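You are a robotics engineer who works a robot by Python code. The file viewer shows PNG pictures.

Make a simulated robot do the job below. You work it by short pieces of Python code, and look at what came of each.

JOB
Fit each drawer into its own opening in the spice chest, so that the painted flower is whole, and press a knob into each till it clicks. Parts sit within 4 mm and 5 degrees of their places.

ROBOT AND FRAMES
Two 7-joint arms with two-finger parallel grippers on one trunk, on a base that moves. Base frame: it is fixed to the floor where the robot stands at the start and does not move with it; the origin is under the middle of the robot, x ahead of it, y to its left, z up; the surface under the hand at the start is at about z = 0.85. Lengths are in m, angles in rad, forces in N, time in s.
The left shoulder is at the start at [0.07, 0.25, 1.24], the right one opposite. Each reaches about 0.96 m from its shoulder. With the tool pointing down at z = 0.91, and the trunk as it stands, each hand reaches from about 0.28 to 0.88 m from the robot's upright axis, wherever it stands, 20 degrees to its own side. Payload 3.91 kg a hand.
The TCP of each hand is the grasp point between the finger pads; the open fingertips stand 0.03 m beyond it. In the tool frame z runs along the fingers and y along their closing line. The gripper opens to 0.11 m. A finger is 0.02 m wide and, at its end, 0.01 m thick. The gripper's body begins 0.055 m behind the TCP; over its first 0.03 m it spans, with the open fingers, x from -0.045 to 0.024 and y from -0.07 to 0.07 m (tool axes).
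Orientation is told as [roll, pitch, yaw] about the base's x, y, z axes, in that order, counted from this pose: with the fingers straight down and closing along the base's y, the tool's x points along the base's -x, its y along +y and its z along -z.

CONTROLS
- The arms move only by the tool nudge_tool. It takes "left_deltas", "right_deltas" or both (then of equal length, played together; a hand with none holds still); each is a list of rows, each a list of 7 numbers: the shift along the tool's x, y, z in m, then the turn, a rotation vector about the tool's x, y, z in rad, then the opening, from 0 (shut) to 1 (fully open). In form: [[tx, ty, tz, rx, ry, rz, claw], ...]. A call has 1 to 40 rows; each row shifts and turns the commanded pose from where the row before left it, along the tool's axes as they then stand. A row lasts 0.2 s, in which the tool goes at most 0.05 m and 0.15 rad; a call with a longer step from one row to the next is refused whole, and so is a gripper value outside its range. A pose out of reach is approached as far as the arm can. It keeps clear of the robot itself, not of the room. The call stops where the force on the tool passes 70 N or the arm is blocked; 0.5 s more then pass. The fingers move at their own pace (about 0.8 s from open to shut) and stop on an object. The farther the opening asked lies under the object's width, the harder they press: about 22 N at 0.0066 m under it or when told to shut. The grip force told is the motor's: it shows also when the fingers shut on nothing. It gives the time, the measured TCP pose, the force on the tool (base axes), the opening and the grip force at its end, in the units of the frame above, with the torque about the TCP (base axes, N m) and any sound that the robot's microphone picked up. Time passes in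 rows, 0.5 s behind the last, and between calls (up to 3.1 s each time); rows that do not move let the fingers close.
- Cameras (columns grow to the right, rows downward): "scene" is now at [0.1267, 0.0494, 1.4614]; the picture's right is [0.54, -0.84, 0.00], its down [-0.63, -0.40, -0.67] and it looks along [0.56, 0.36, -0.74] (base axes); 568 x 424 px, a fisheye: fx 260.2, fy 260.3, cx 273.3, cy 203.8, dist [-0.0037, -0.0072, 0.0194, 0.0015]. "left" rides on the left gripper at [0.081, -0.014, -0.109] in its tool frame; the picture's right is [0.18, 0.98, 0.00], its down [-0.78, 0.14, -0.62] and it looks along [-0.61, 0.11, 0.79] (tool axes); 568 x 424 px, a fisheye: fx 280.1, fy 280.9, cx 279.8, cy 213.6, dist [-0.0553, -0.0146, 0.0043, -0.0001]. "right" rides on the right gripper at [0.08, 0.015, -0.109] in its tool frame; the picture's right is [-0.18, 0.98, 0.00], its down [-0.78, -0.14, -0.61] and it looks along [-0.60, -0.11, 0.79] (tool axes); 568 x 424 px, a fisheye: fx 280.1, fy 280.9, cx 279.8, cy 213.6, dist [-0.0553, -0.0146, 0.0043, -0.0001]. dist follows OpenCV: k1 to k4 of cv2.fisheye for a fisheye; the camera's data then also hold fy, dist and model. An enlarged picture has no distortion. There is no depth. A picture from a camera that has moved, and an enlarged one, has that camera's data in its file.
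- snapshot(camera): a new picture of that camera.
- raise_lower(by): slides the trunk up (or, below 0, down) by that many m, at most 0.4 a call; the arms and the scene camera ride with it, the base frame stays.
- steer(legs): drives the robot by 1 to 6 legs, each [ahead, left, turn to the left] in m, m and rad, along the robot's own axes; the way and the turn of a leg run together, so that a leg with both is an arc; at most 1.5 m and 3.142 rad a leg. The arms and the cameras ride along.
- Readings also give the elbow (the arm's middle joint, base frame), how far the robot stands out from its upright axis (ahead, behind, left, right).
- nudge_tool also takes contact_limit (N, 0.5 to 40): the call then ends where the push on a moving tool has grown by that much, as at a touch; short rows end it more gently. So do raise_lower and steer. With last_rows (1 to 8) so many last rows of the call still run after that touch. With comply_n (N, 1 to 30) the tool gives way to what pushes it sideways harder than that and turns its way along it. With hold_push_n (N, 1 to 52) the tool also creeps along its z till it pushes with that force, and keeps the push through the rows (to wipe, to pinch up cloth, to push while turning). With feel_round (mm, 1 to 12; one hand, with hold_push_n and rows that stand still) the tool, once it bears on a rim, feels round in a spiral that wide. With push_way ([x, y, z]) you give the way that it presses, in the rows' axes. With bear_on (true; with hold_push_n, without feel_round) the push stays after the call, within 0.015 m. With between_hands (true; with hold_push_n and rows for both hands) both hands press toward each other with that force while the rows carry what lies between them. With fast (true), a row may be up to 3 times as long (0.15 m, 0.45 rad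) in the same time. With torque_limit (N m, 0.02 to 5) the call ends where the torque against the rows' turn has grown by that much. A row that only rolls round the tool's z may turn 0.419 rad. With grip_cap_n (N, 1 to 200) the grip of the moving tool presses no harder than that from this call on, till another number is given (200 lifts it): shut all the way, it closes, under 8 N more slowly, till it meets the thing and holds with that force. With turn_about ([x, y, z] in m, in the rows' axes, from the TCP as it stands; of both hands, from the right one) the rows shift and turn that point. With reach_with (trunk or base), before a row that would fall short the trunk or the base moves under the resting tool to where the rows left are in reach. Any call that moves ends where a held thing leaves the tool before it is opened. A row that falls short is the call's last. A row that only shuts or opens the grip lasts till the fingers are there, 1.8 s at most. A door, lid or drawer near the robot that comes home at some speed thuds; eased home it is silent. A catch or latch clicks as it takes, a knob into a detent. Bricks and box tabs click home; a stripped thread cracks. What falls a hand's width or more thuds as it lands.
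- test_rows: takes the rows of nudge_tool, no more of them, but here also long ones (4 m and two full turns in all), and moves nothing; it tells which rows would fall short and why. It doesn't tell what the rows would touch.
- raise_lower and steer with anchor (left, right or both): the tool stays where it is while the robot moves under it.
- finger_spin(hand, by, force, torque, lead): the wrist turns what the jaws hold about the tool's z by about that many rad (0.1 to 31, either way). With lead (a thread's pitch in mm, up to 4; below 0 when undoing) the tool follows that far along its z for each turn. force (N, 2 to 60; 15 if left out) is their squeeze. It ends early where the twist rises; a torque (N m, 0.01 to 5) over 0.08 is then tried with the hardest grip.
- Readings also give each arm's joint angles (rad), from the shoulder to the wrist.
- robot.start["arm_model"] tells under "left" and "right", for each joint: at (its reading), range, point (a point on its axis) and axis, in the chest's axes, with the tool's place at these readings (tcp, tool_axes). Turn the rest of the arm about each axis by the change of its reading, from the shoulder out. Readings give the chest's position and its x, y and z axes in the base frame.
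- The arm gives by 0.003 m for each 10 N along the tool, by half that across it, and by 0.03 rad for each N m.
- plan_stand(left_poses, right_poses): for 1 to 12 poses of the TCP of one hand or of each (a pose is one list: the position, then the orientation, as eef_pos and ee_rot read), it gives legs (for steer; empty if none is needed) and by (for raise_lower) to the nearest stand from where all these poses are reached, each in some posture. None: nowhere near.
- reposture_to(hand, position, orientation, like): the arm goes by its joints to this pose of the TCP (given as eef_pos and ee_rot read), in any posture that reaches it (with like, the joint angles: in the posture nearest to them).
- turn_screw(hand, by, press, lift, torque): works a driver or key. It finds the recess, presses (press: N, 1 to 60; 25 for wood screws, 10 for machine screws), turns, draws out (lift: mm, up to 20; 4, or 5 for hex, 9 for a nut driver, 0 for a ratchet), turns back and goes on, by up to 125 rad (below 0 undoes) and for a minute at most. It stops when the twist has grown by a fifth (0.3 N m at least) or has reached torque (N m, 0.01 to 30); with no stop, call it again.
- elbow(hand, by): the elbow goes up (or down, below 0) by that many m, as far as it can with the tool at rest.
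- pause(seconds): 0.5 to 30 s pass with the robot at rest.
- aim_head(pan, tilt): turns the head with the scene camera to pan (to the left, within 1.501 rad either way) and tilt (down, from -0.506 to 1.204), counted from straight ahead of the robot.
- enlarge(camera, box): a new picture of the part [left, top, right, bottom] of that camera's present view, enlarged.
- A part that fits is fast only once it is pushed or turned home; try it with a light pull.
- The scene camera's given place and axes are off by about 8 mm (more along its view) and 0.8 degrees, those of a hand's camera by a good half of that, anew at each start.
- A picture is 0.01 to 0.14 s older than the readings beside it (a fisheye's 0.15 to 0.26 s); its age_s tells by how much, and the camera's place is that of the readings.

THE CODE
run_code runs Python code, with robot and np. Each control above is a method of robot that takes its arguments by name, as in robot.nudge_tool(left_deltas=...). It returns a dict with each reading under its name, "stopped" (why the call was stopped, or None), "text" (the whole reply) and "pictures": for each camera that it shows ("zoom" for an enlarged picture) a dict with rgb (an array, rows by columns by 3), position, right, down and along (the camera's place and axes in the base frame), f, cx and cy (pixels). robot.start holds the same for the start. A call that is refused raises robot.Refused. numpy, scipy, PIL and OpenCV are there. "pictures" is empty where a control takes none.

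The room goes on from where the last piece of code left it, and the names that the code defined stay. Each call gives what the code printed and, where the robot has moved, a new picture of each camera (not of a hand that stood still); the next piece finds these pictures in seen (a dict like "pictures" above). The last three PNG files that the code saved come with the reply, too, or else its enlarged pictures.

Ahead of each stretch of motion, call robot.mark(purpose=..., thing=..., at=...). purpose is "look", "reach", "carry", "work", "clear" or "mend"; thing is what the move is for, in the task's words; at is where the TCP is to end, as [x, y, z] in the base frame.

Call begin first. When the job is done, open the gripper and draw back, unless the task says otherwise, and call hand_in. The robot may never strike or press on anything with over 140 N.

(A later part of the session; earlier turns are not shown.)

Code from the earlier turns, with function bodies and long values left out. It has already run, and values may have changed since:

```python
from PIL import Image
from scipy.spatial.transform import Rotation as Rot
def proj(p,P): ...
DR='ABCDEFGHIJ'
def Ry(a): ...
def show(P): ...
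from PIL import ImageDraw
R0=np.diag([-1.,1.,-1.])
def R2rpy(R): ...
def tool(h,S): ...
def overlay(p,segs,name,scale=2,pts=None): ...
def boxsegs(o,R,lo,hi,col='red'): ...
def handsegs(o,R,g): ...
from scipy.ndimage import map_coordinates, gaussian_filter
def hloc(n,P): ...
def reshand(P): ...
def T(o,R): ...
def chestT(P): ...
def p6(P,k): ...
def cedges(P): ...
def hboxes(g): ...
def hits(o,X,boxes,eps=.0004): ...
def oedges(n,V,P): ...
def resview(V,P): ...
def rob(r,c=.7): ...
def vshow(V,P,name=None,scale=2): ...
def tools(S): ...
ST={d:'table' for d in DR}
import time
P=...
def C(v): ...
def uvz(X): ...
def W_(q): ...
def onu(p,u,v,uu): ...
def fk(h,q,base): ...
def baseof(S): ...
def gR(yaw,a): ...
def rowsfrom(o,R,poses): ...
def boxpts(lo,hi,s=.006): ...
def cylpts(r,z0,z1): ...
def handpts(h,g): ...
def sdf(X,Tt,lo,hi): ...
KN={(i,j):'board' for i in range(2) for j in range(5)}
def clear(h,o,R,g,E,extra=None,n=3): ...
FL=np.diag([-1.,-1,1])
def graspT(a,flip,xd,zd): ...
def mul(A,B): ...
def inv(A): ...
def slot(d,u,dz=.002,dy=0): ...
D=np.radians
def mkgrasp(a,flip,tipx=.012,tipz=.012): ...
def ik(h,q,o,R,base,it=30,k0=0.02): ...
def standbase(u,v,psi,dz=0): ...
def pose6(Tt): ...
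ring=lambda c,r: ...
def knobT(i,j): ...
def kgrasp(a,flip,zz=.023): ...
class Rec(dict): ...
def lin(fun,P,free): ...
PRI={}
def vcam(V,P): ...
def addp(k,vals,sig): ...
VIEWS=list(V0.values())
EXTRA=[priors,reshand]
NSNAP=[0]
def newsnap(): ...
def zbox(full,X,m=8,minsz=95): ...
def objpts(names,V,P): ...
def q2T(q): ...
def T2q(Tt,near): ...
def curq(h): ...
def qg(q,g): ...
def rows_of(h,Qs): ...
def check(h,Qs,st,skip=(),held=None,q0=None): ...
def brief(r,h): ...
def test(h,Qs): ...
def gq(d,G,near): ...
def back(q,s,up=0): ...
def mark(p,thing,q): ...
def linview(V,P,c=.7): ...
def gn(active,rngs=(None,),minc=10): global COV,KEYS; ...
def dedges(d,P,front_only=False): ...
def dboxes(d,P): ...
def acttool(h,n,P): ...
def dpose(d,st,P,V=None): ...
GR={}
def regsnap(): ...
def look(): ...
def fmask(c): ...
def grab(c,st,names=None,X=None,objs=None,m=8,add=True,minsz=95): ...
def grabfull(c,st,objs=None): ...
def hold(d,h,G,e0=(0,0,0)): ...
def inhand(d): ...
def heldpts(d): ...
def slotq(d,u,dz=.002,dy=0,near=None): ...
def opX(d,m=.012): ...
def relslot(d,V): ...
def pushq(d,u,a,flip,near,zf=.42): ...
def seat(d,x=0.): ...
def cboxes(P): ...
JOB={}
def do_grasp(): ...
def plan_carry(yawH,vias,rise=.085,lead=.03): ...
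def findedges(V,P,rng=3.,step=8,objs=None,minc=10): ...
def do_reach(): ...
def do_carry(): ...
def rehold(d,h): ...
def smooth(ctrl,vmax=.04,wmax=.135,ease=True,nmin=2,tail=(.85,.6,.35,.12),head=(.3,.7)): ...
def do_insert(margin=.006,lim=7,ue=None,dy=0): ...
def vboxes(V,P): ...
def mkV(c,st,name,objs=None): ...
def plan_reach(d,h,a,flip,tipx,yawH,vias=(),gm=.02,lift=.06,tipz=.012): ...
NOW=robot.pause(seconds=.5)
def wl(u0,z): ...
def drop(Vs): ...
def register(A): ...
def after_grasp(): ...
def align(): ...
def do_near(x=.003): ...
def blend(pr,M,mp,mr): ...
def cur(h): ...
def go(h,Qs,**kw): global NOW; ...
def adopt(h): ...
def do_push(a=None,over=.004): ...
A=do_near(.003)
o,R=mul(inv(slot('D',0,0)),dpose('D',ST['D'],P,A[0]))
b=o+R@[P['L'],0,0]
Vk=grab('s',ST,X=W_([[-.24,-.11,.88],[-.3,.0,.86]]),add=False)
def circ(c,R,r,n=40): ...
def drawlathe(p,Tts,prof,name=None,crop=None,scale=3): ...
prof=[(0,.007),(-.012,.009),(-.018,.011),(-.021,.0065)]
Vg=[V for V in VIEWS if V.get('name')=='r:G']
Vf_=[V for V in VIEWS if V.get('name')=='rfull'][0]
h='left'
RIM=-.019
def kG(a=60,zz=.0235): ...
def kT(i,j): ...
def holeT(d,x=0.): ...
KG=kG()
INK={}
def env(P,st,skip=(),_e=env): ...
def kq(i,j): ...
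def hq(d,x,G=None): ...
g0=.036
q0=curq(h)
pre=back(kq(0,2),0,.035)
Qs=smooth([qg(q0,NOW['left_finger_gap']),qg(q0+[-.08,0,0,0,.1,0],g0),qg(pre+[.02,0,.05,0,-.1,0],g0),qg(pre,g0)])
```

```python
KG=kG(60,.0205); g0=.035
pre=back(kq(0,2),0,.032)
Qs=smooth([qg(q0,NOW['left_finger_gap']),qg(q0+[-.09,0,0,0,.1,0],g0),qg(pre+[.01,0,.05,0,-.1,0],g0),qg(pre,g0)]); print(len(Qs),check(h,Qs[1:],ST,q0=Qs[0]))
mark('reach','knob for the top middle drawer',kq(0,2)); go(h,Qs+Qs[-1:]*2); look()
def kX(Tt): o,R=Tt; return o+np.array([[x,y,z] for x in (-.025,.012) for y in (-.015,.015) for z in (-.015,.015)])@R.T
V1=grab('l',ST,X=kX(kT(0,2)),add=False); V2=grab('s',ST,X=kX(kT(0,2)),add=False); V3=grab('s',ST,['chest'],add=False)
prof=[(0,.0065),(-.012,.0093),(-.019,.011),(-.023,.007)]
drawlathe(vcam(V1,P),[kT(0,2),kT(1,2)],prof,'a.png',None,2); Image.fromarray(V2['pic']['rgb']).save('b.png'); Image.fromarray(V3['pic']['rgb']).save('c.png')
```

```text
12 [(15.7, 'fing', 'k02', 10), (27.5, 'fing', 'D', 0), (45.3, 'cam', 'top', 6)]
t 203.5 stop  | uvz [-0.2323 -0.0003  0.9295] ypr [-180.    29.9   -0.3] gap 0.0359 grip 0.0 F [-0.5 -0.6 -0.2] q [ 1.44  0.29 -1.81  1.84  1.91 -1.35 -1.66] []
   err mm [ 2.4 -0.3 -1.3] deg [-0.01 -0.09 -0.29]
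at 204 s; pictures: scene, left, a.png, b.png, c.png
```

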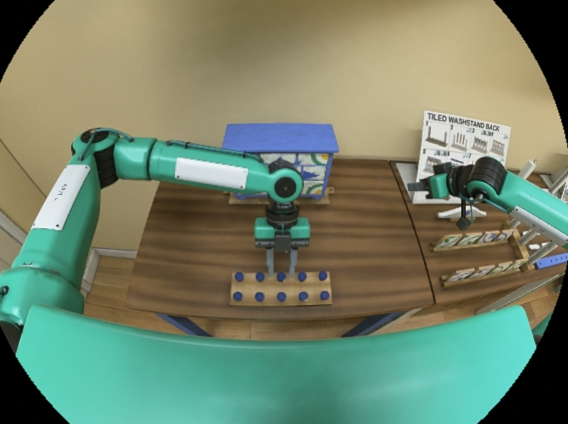

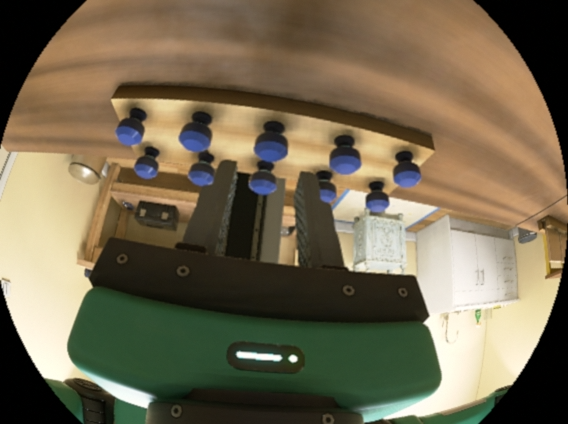

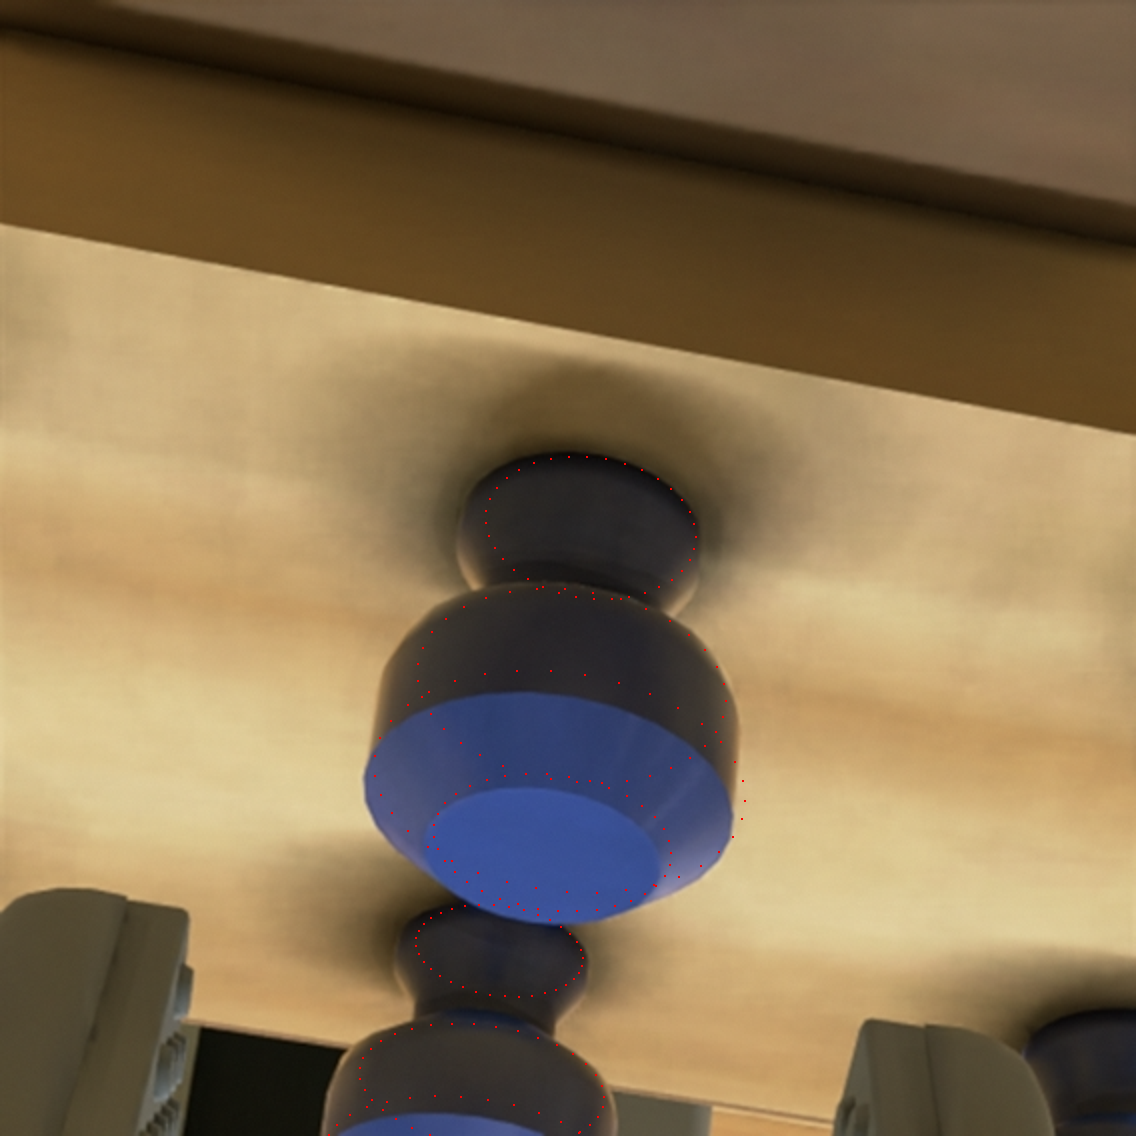

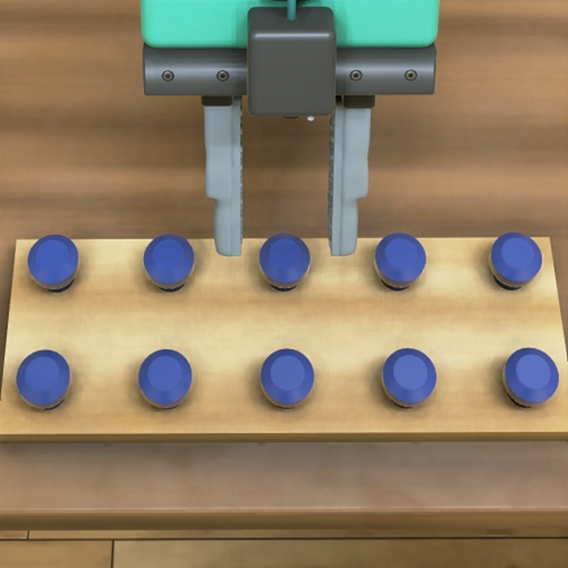

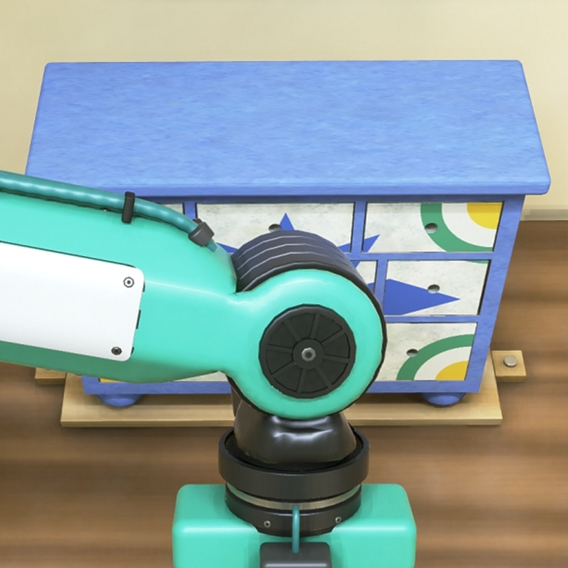

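```python
for k_,v_,s_ in [('kr',.011,.001),('kx1',-.013,.002),('kx2',-.020,.002),('kxt',-.024,.002),('krt',.0068,.001),('krb',.0075,.001),('kbz',.862,.001),('ku',0,.002),('kv',0,.002),('kpr',.0034,.001),('kpl',.008,.003),('kpc',.0007,.001),('hr',.0036,.001),('hz',0,.002)]:
    P[k_]=v_; PRI[k_]=(v_,s_)
for i in range(2):
    for j in range(5): addp('ko%d%d_'%(i,j),[0,0],[.0003,.0003])
def kT(i,j,Q=None):
    Q=Q or P; return mul(chestT(Q),(np.array([-.245-.05*i+Q['ku']+Q['ko%d%d_0'%(i,j)],-.1+.05*j+Q['kv']+Q['ko%d%d_1'%(i,j)],Q['kbz']]),Ry(np.pi/2)))
def holeT(d,x=0.,Q=None):
    Q=Q or P; return mul(dpose(d,('chest',),Q),(np.array([x,0,Q[d+'H']/2+Q['hz']]),np.eye(3)))
def kpose(st,V,Q):
    if st[0]=='board': return kT(st[1],st[2],Q)
    if st[0]=='hole': return holeT(st[1],0,Q)
    if st[0]=='hand': return dpose(None,st,Q,V)
def kcirc(st,Q):
    if st[0]=='hole': return np.array([[0,Q['hr']]])
    c=[[Q['kxt'],Q['krt']],[Q['kx2'],Q['kr']],[Q['kx1'],Q['kr']],[0,Q['krb']]]
    if st[0]=='hand': c+=[[.0005,Q['kpr']],[Q['kpl']-Q['kpc'],Q['kpr']],[Q['kpl'],Q['kpr']-Q['kpc']]]
    return np.array(c)
def kprof(st):
    x=[P['kxt'],P['kx2'],P['kx1'],P['kx1']+.003,-.007,-.002,0]; r=[P['krt'],P['kr'],P['kr'],.0075,.005,P['krb'],P['krb']]
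    if st[0]=='hand': x+=[1e-5,P['kpl']-P['kpc'],P['kpl']]; r+=[P['kpr'],P['kpr'],P['kpr']-P['kpc']]
    return np.array(x),np.array(r)
def khid(o,X,V):
    hid=np.zeros(len(X),bool); d_=o-X; d_/=np.linalg.norm(d_,axis=1)[:,None]; ts=np.r_[np.arange(.0005,.03,.0005),np.arange(.03,.09,.002)]
    for st in V['K']:
        if st[0]=='hole': continue
        ko,kR=kpose(st,V,P); x,r=kprof(st); q=((X[:,None]+d_[:,None]*ts[None,:,None])-ko)@kR
        hid|=((q[...,0]>x[0]+.0001)&(q[...,0]<x[-1]-.0001)&(np.hypot(q[...,1],q[...,2])<np.interp(q[...,0],x,r)-.0001)).any(1)
    return hid
def kpts(st,m,V,Q):
    o,R=kpose(st,V,Q); c=kcirc(st,Q); xr=c[m['a']]*(1-m['f'][:,None])+c[m['b']]*m['f'][:,None]
    return o+np.c_[xr[:,0],xr[:,1]*np.cos(m['ph']),xr[:,1]*np.sin(m['ph'])]@R.T
def ksamples(st,V):
    p=vcam(V,P); o,R=kpose(st,V,P); cl=(p['position']-o)@R; c=kcirc(st,P); A_=[];B_=[];F_=[];PH=[]
    sc=p['f']/np.linalg.norm(cl)
    for k in range(len(c)):
        if k in (4,5) and st[0]=='hand': continue
        n=int(np.clip(2*np.pi*c[k,1]*sc/7,10,44)); A_+=[k]*n;B_+=[k]*n;F_+=[0]*n;PH+=list(np.arange(n)*2*np.pi/n)
    az=np.arctan2(cl[2],cl[1])
    for a,b in ([(1,2)] if st[0]!='hole' else [])+([(4,5)] if st[0]=='hand' else []):
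        dl=np.arccos(min(1,c[a,1]/np.hypot(cl[1],cl[2])))
        for s in (1,-1):
            for f in np.linspace(.15,.9,6): A_.append(a);B_.append(b);F_.append(f);PH.append(az+s*dl)
    m=dict(a=np.array(A_),b=np.array(B_),f=np.array(F_,float),ph=np.array(PH)); X=kpts(st,m,V,P)
    ok=~khid(p['position'],X,V)&~hits(p['position'],X,vboxesK(V),.0006)&((X-p['position'])@p['along']>.02)
    return {k:v[ok] for k,v in m.items()}
def vboxesK(V):
    B=[b for b in vboxes(V,P)]
    return [(Tt,[.0002,lo[1],lo[2]] if abs(lo[0])<1e-9 and False else lo,hi) for Tt,lo,hi in B]
def findK(V,rng,minc=8):
    p=vcam(V,P); im=V['pic']['rgb'].astype(float); hh,ww=im.shape[:2]; out={}
    if p.get('model')=='fisheye': rng=min(rng,4)
    for st in V['K']:
        if st in V.get('Kskip',()): continue
        m=ksamples(st,V)
        if len(m['a'])<3: continue
        X=kpts(st,m,V,P); u=proj(p,X); m2=dict(m); line=m['a']!=m['b']; m2['ph']=m['ph']+1e-3*~line; m2['f']=m['f']+1e-3*line
        t=proj(p,kpts(st,m2,V,P))-u; t/=np.linalg.norm(t,axis=1)[:,None]; nn=np.c_[-t[:,1],t[:,0]]
        ok=(u[:,0]>8)&(u[:,0]<ww-9)&(u[:,1]>8)&(u[:,1]<hh-9)
        if V.get('mask'): ok&=V['mask'](u)
        if ok.sum()<3: continue
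        m={k:v[ok] for k,v in m.items()}; u,t,nn=u[ok],t[ok],nn[ok]
        ss=np.arange(-rng-1.5,rng+1.51,.25); aa=np.arange(-1.5,1.6,1)
        G=u[:,None,None]+ss[None,:,None,None]*nn[:,None,None]+aa[None,None,:,None]*t[:,None,None]
        prof=np.stack([map_coordinates(im[...,c],[G[...,1],G[...,0]],order=1,mode='nearest').mean(2) for c in range(3)],-1)
        g=gaussian_filter(np.linalg.norm(prof[:,6:]-prof[:,:-6],axis=2),(0,1.5)); s2=ss[3:-3]
        sc=g*np.exp(-.5*(s2/(1.5*rng))**2); pk=np.zeros_like(g,bool); pk[:,1:-1]=(g[:,1:-1]>g[:,:-2])&(g[:,1:-1]>=g[:,2:])
        j=np.argmax(sc*pk,1); r=np.arange(len(j)); good=pk[r,j]&(g[r,j]>minc); j=np.clip(j,1,len(s2)-2)
        den=g[r,j-1]-2*g[r,j]+g[r,j+1]; off=s2[j]+.125*(g[r,j-1]-g[r,j+1])/np.where(den==0,-1,den)
        if good.sum()>2: out[st]=dict({k:v[good] for k,v in m.items()},u=(u+off[:,None]*nn)[good],n=nn[good],w=np.minimum(1,g[r,j]/30)[good])
    V['mk']=out
_fe=findedges; _rv=resview
def findedges(V,P,rng=3.,step=8,objs=None,minc=10):
    if V.get('objs')==['none']: V['m']={}
    else: _fe(V,P,rng,step,objs,minc)
    if V.get('K'): findK(V,rng)
def resview(V,Q):
    r=[_rv(V,Q)] if V['m'] else []
    if V.get('mk'):
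        p=vcam(V,Q)
        for st,m in V['mk'].items(): r.append(((proj(p,kpts(st,m,V,Q))-m['u'])*m['n']).sum(1)*m['w'])
    return np.concatenate(r) if r else np.zeros(0)
def kshow(V,name=None,scale=2,chest=False):
    p=vcam(V,P); im=vshow(V,P,None,scale) if chest else Image.fromarray(p['rgb']).resize((p['rgb'].shape[1]*scale,p['rgb'].shape[0]*scale),Image.LANCZOS); dr=ImageDraw.Draw(im)
    for st in V['K']:
        m=ksamples(st,V)
        if len(m['a']):
            for x,y in (proj(p,kpts(st,m,V,P))+.5)*scale-.5: dr.rectangle([x-1,y-1,x+1,y+1],fill='lime' if st[0]=='hole' else 'red')
    if name: im.save(name)
    return im
def boardK(): return [('board',i,j) for (i,j),s in KN.items() if s=='board']
def withK(V,K,objs=None,add=True):
    V['K']=list(K)
    if objs: V['objs']=objs
    if add and not any(V is x for x in VIEWS): VIEWS.append(V)
    return V
def kparams(): print({k:round(P[k]*1e3,2) for k in ['kr','kx1','kx2','kxt','krt','krb','kbz','ku','kv','kpr','kpl','kpc','hr','hz']})
Vl=withK(grabfull('l',ST),boardK(),['none']); withK(V1,boardK(),['none']); withK(V2,boardK(),['none']); withK(V3,[('hole',d) for d in DR])
V4=withK(grab('l',ST,X=np.r_[kX(kT(0,0)),kX(kT(0,1))]),boardK(),['none']); V5=withK(grab('l',ST,X=np.r_[kX(kT(0,4)),kX(kT(0,3))]),boardK(),['none'])
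V3['name']='s:chest'
A=[V1,V2,V3,V4,V5,Vl]; print(register(A)); print(gn(A,[4,3,2.5])); kparams(); adopt(h)
kshow(V1,'a.png'); kshow(V2,'b.png'); kshow(V3,'c.png',chest=True)
```

```text
[('l:X', 181, 0.87), ('s:X', 570, 0.24), ('s:chest', 99, 0.23), ('l:X', 315, 0.42), ('l:X', 275, 0.26), ('l:full', 379, 0.4)]
[('l:X', 184, 0.8), ('s:X', 572, 0.22), ('s:chest', 99, 0.22), ('l:X', 319, 0.36), ('l:X', 275, 0.25), ('l:full', 381, 0.41)]
{'kr': 10.84, 'kx1': -12.54, 'kx2': -19.98, 'kxt': -23.6, 'krt': 6.98, 'krb': 7.34, 'kbz': 863.26, 'ku': -0.39, 'kv': 0.14, 'kpr': 3.4, 'kpl': 8.0, 'kpc': 0.7, 'hr': 3.17, 'hz': 0.97}
actual-reading [ 1.6  0.6 -0.8  1.3 -2.2  1.2]  actual-aim [ 4.   0.2 -2.1  1.1 -3.8 -3.8]
at 204 s; pictures: a.png, b.png, c.png
```

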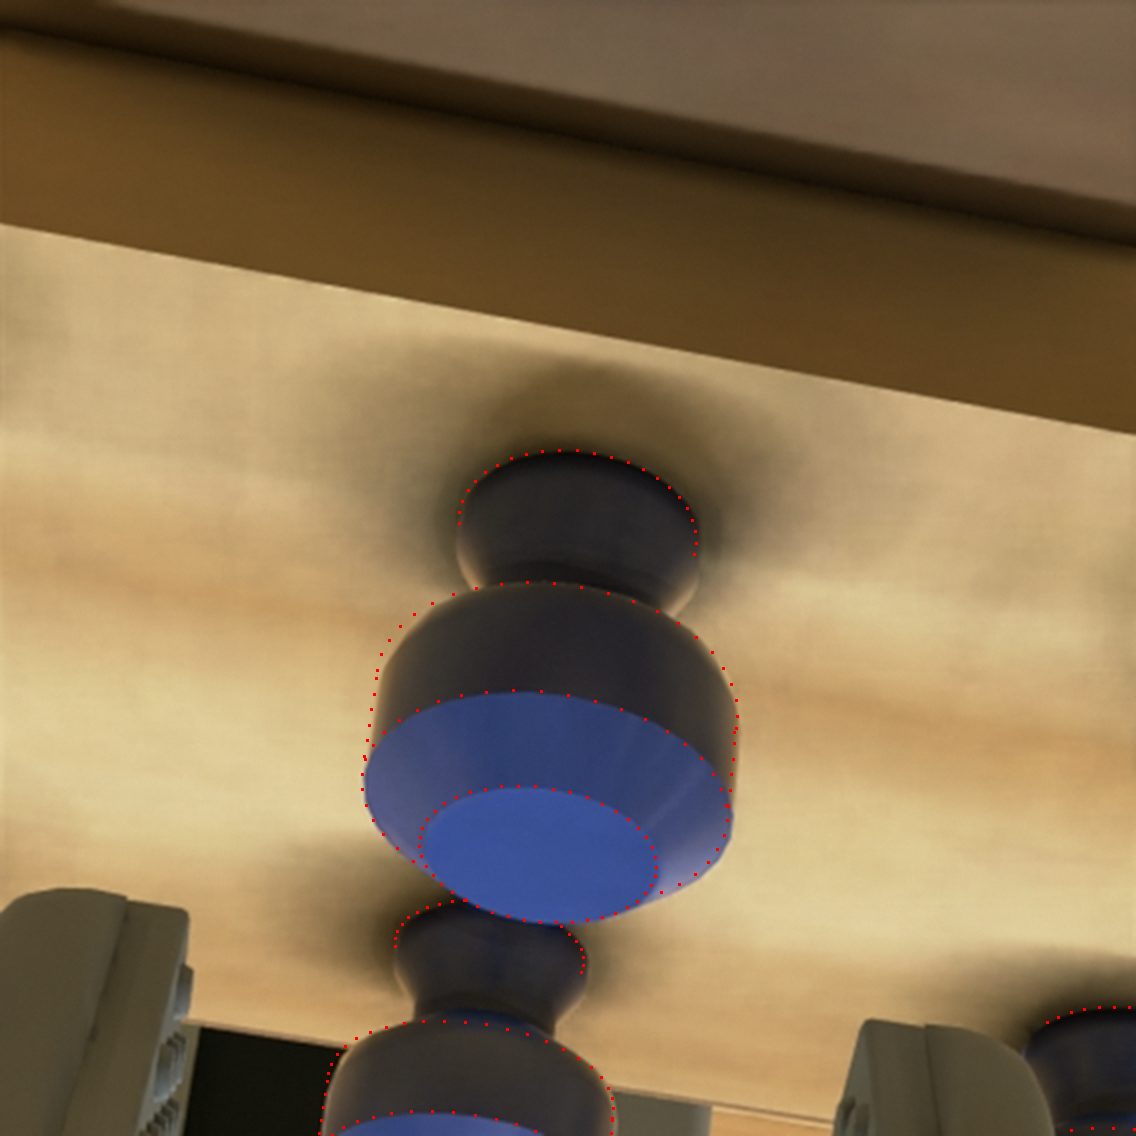

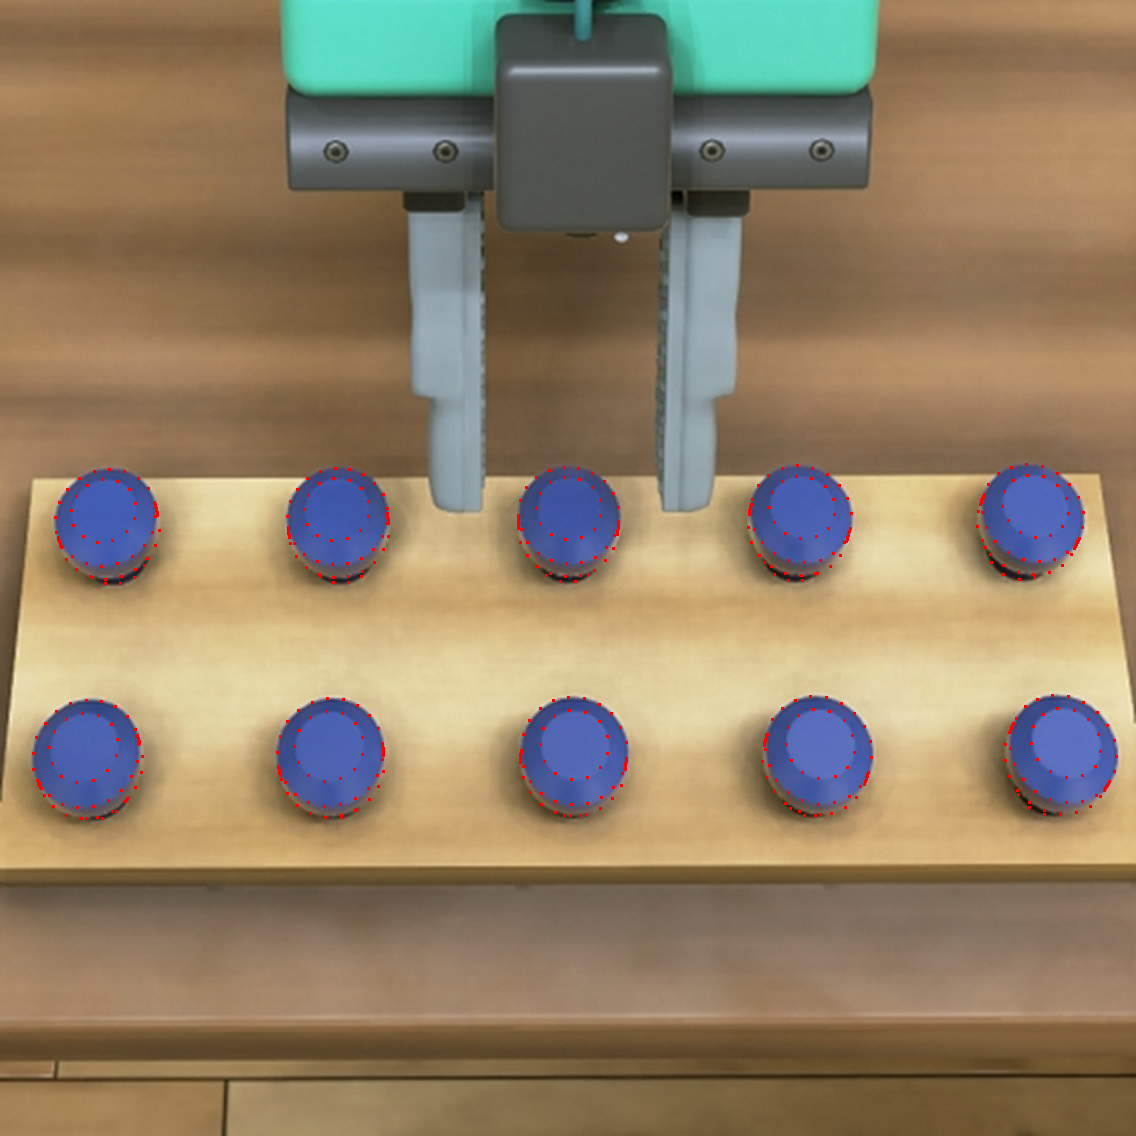

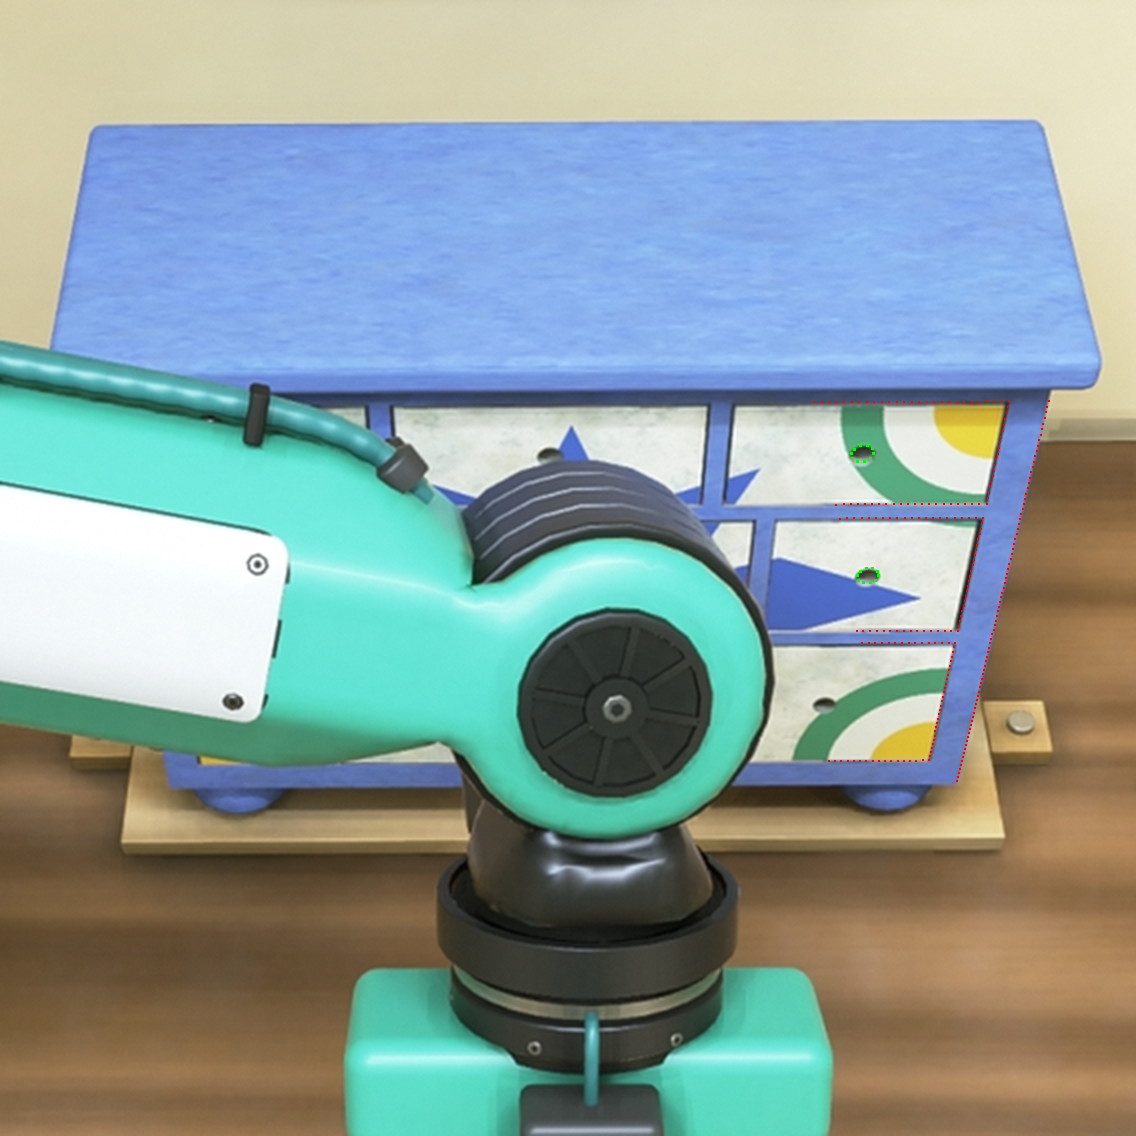

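```python
def kpose(st,V,Q):
    if st[0]=='board': return kT(st[1],st[2],Q)
    if st[0]=='hole': return mul(dpose(st[1],V['st'][st[1]],Q,V),(np.array([0,0,Q[st[1]+'H']/2+Q['hz']]),np.eye(3)))
    if st[0]=='hand': return dpose(None,st,Q,V)
V3['K']=[]; V3.pop('mk'); linview(V3,P); gn([],[None])
HV=[V for V in VIEWS if V.get('name') in ('l:A','r:H') and isinstance(V['st'][V['name'][-1]],tuple) and V['st'][V['name'][-1]][0]=='hand']
for V in HV: V['K']=[('hole',V['name'][-1])]
print(gn(HV,[10,6,4,3,3])); kparams()
ims=[]
for V in HV:
    u=proj(vcam(V,P),kpose(V['K'][0],V,P)[0])[0]*4; ims.append(kshow(V,None,4).crop((int(u[0]-180),int(u[1]-180),int(u[0]+180),int(u[1]+180))))
im=Image.new('RGB',(360*3,720)); [im.paste(x,(360*(i%3),360*(i//3))) for i,x in enumerate(ims[:6])]; im.save('a.png'); show(P)
```

```text
[('r:H', 99, 0.59), ('r:H', 117, 0.33), ('l:A', 109, 0.61), ('l:A', 133, 0.47), ('l:A', 140, 0.56)]
{'kr': 10.84, 'kx1': -12.54, 'kx2': -19.98, 'kxt': -23.6, 'krt': 6.98, 'krb': 7.34, 'kbz': 863.27, 'ku': -0.41, 'kv': 0.16, 'kpr': 3.4, 'kpl': 8.0, 'kpc': 0.7, 'hr': 3.61, 'hz': 0.11}
{'zt': 0.8497, 't': 0.0089, 'L': 0.0896, 'dw': 0.0001, 'dh': 0.0025, 'cx': 0.6119, 'cy': 0.3488, 'cpsi': 0.4057}
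s [-0.0025 -0.0005 -0.0068 -0.0079 -0.008  -0.0048]
l [ 0.0072 -0.0037 -0.0068 -0.0095  0.0031  0.0013]
r [ 0.0016  0.0035  0.0024 -0.0011 -0.0023  0.0026]
A W 50.4 H 45.0 xy 0.5922 0.7206 uv [0.1287 0.3494] ang -99.3
B W 68.4 H 45.0 xy 0.5160 0.5802 uv [0.0032 0.2504] ang 73.1
C W 90.5 H 54.0 xy 0.3865 0.4856 uv [-0.1531  0.2146] ang 2.7
D W 86.4 H 36.0 xy 0.3038 0.4262 uv [-0.2526  0.1928] ang 103.1
E W 38.5 H 45.1 xy 0.4424 0.3828 uv [-0.1423  0.0981] ang -20.7
F W 62.5 H 36.1 xy 0.5325 0.2981 uv [-0.093  -0.0152] ang 172.1
G W 58.4 H 45.2 xy 0.5638 0.1403 uv [-0.1265 -0.1726] ang 135.8
H W 74.5 H 54.1 xy 0.5585 0.0624 uv [-0.1621 -0.242 ] ang -95.8
I W 58.5 H 54.1 xy 0.7162 -0.0113 uv [-0.0463 -0.372 ] ang 96.5
J W 74.6 H 35.9 xy 0.7639 0.0382 uv [ 0.0171 -0.3454] ang 8.7
T1 W 64.3 H 38.4 yc 0.0879 zb 1.0060
T2 W 88.1 H 38.4 yc 0.0059 zb 1.0060
T3 W 76.3 H 38.4 yc -0.0821 zb 1.0060
M1 W 52.2 H 47.6 yc 0.0938 zb 0.9528
M2 W 70.1 H 47.6 yc 0.0269 zb 0.9528
M3 W 40.2 H 47.6 yc -0.0341 zb 0.9528
M4 W 60.2 H 47.6 yc -0.0900 zb 0.9528
B1 W 92.2 H 56.6 yc 0.0739 zb 0.8908
B2 W 60.2 H 56.6 yc -0.0081 zb 0.8908
B3 W 76.1 H 56.6 yc -0.0821 zb 0.8908
at 204 s; pictures: a.png
```

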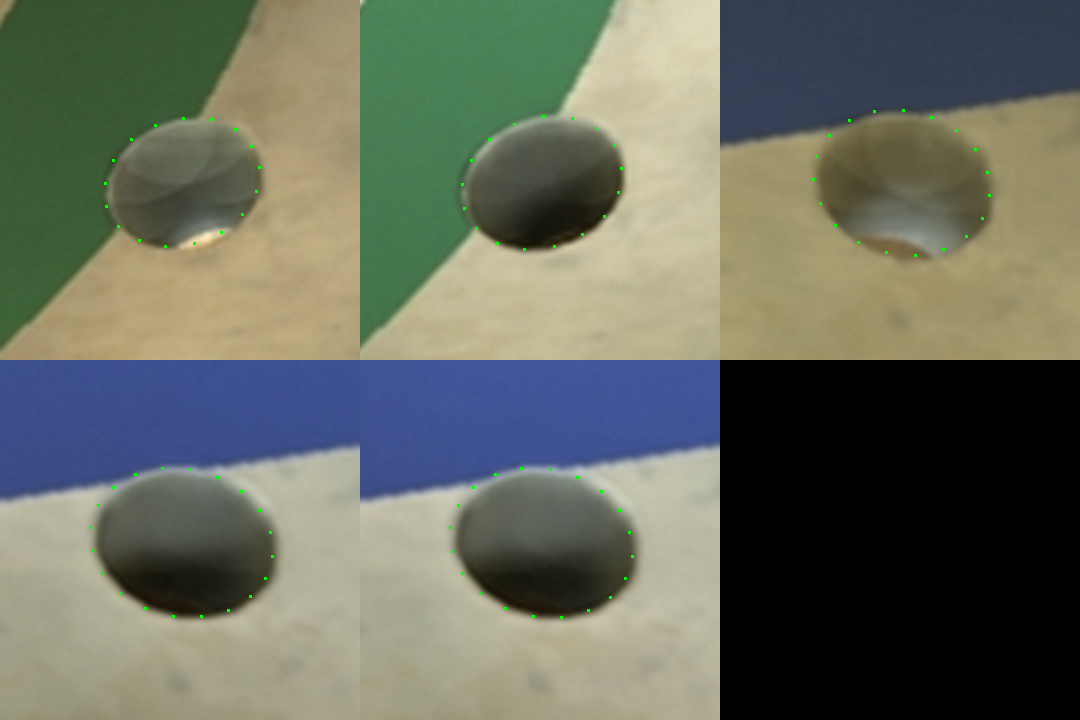

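```python
RIM=-.0165; KG=kG(60,.0225); adopt(h)
qk=kq(0,2); gk=.014
Qs=smooth([qg(curq(h),g0),qg(back(qk,0,.018),g0),qg(qk,g0)],.012); print(len(Qs),check(h,Qs,ST))
r=go(h,Qs+[qg(qk,gk),qg(qk,gk),qg(qk,gk)])
def holdK(ij,G):
    k='gk%d_'%len(GR); GR[k]=G; addp(k,[0]*6,[.002,.001,.002,1e-4,.03,.03]); KN[ij]='hand'; JOB['ks']=('hand','left',k); return JOB['ks']
def kin(): k=JOB['ks'][2]; e=p6(P,k); return mul(inv(GR[k]),(e[:3],Rot.from_rotvec(e[3:]).as_matrix()))
def after_kgrasp(ij):
    ks=holdK(ij,KG); look(); K=boardK()+[ks]
    def onboard(Q,ks=ks,V=dict(n=NSNAP[0]),ij=ij):
        o,R=mul(inv(kT(*ij,Q)),dpose(None,ks,Q,V)); return [o[0]/.0002,o[1]/.001,o[2]/.0005,R[1,0]/.02,R[2,0]/.015]
    EXTRA.append(onboard)
    A=[withK(grab('l',ST,X=kX(kT(*ij))),K,['none']),withK(grabfull('l',ST),K,['none']),withK(grab('s',ST,X=kX(kT(*ij))),K,['none'])]
    print(register(A)); adopt('left'); print('in hand',(p6(P,ks[2])*1e3).round(1)); return A
A=after_kgrasp((0,2)); kshow(A[0],'a.png'); kshow(A[2],'b.png')
```

```text
actual-reading [ 1.6  0.6 -0.8  1.3 -2.2  1.2]  actual-aim [ 4.   0.3 -2.1  1.1 -3.8 -3.8]
6 [(5.4, 'fing', 'k03', 5), (6.3, 'fing', 'k02', 2)]
t 206.0 stop  | uvz [-0.2343 -0.0012  0.8982] ypr [-180.2   30.     0.1] gap 0.0206 grip 21.6 F [ 0.5 -0.3  0.3] q [ 1.4   0.29 -1.84  1.82  1.86 -1.33 -1.68] []
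   err mm [-0.2 -1.4 -1.1] deg [-0.18  0.02  0.06]
[('l:X', 99, 1.16), ('l:full', 357, 0.24), ('s:X', 555, 0.22)]
actual-reading [ 0.1  0.5 -0.   0.9 -0.1  2. ]  actual-aim [-0.  -0.9 -1.1 -2.2  0.3  3. ]
in hand [-1.   0.5  0.3  0.  -3.9  6.9]
at 206 s; pictures: scene, left, a.png, b.png
```

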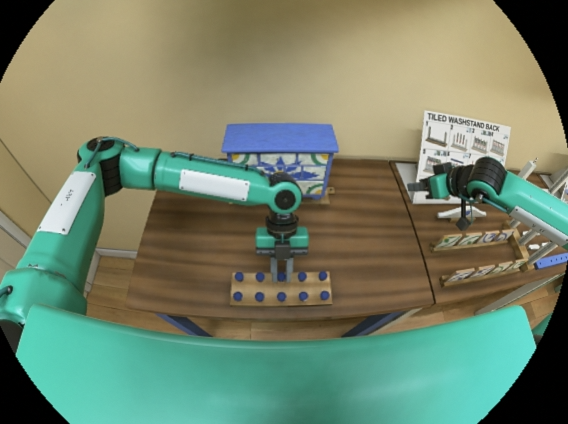

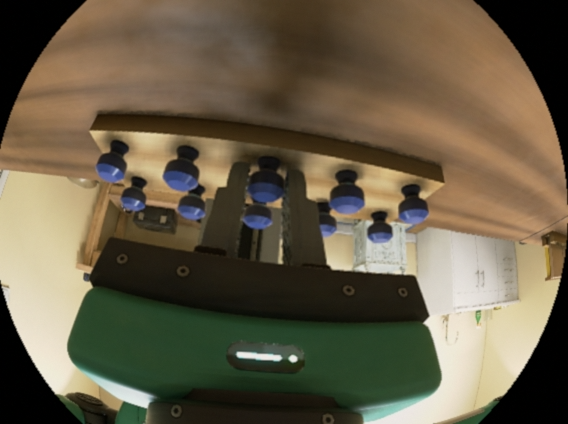

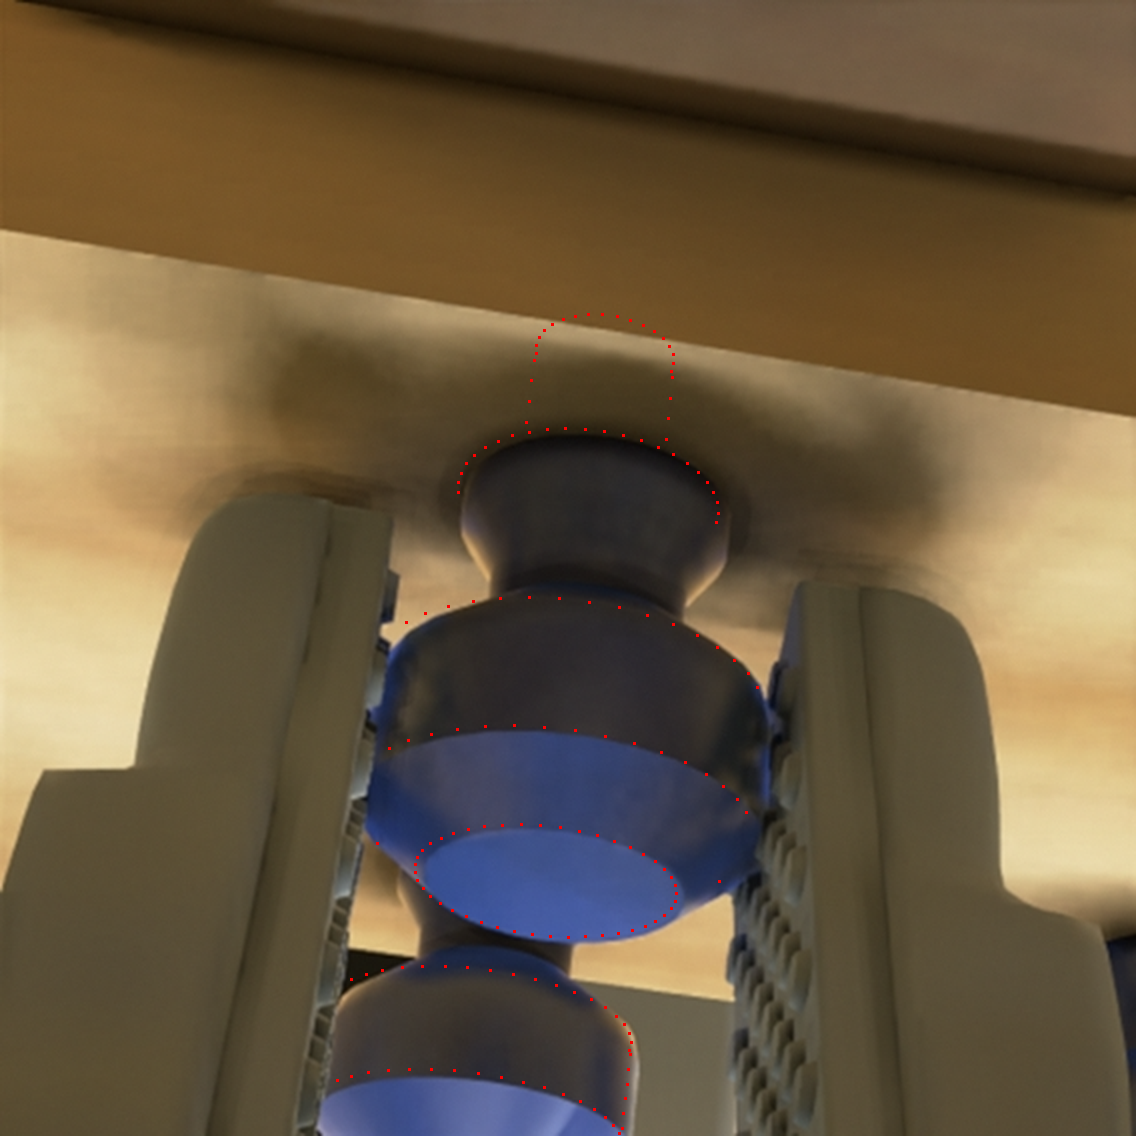

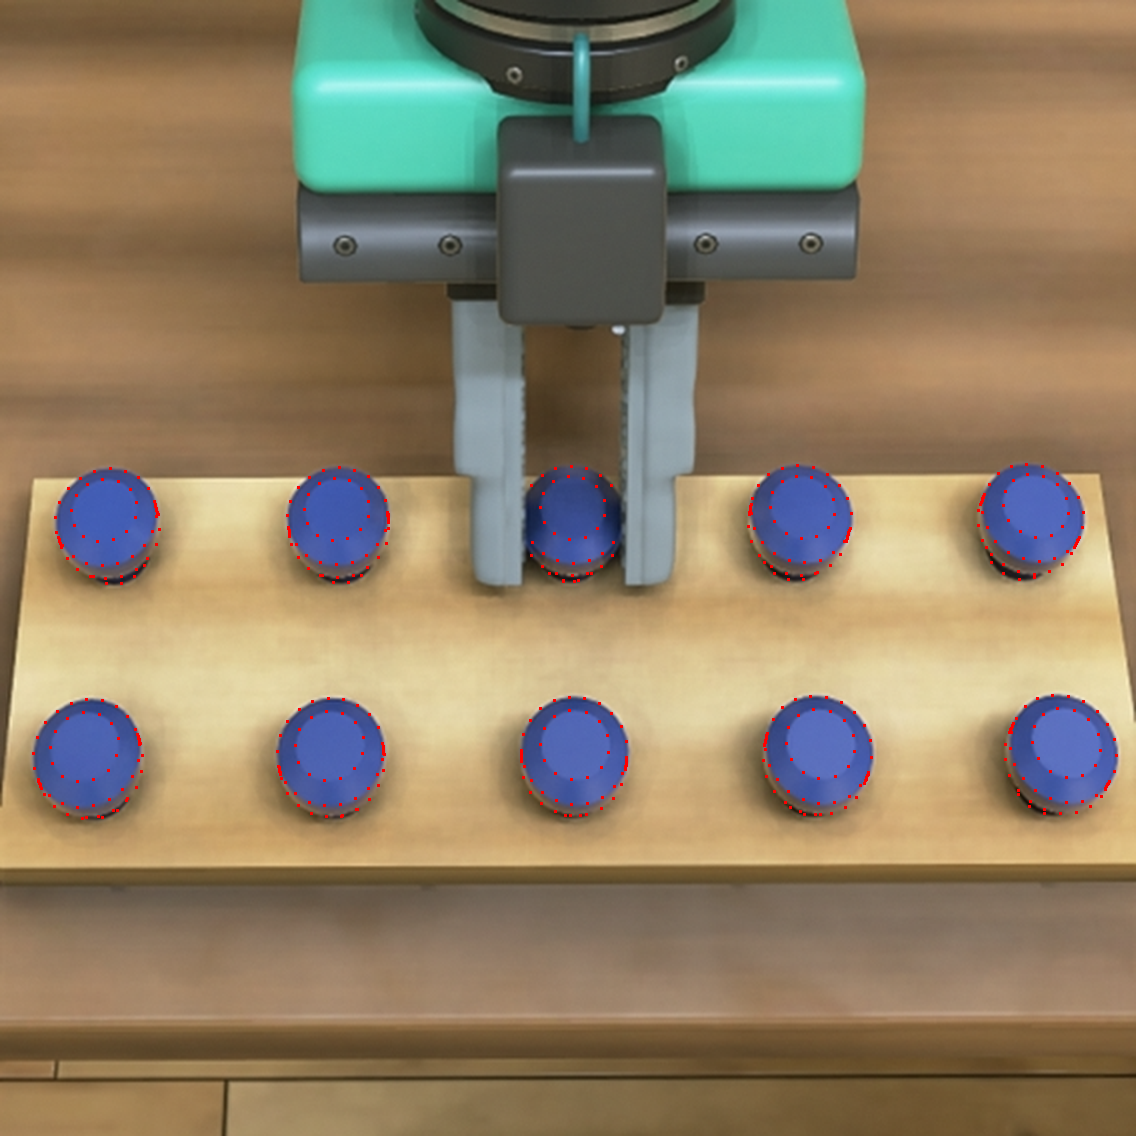

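```python
P.update(fu=0.,fv=0.); PRI['fu']=(0,.001); PRI['fv']=(0,.001)
_vc=vcam
def vcam(V,Q):
    q=_vc(V,Q)
    if q.get('model')=='fisheye': q['cx']=q['cx']+Q['fu']*1e3; q['cy']=q['cy']+Q['fv']*1e3
    return q
_ks=ksamples
def ksamples(st,V):
    m=_ks(st,V); ok=np.ones(len(m['a']),bool)
    if st[0]=='hand' and V.get('nopeg'): ok=m['a']<4
    if st[0]=='hole' and V['st'][st[1]][0]=='chest': ok=np.sin(m['ph'])>-.35
    return {k:v[ok] for k,v in m.items()}
for V in A: V['nopeg']=1
t0=time.time(); FV=[V for V in VIEWS if V['pic'].get('model')=='fisheye']; print(len(FV),len(VIEWS),len(P))
gn(FV+A[:1]+A[2:],[None,3,2.5]); print(P['fu'],P['fv'],time.time()-t0)
print(gn(A+[V1,V2,V4,V5,Vl],[4,3,2.5])); kparams(); adopt(h); print('in hand',(p6(P,JOB['ks'][2])*1e3).round(1)); kshow(A[0],'a.png')
```

```text
40 174 1225
-0.0003716045623823412 -0.00028875457176847117 18.298316717147827
[('l:X', 124, 0.62), ('l:full', 356, 0.25), ('s:X', 554, 0.23), ('l:X', 186, 0.46), ('s:X', 571, 0.24), ('l:X', 317, 0.24), ('l:X', 274, 0.19), ('l:full', 379, 0.28)]
{'kr': 10.82, 'kx1': -12.51, 'kx2': -19.93, 'kxt': -23.58, 'krt': 6.99, 'krb': 7.33, 'kbz': 863.21, 'ku': -0.24, 'kv': 0.17, 'kpr': 3.4, 'kpl': 8.0, 'kpc': 0.7, 'hr': 3.61, 'hz': 0.07}
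actual-reading [ 0.2  0.7 -0.1  0.7 -0.2  1.8]  actual-aim [-0.  -0.7 -1.2 -2.4  0.2  2.8]
in hand [-1.2  0.3  0.2  0.  -1.4  7.3]
at 206 s; pictures: a.png
```

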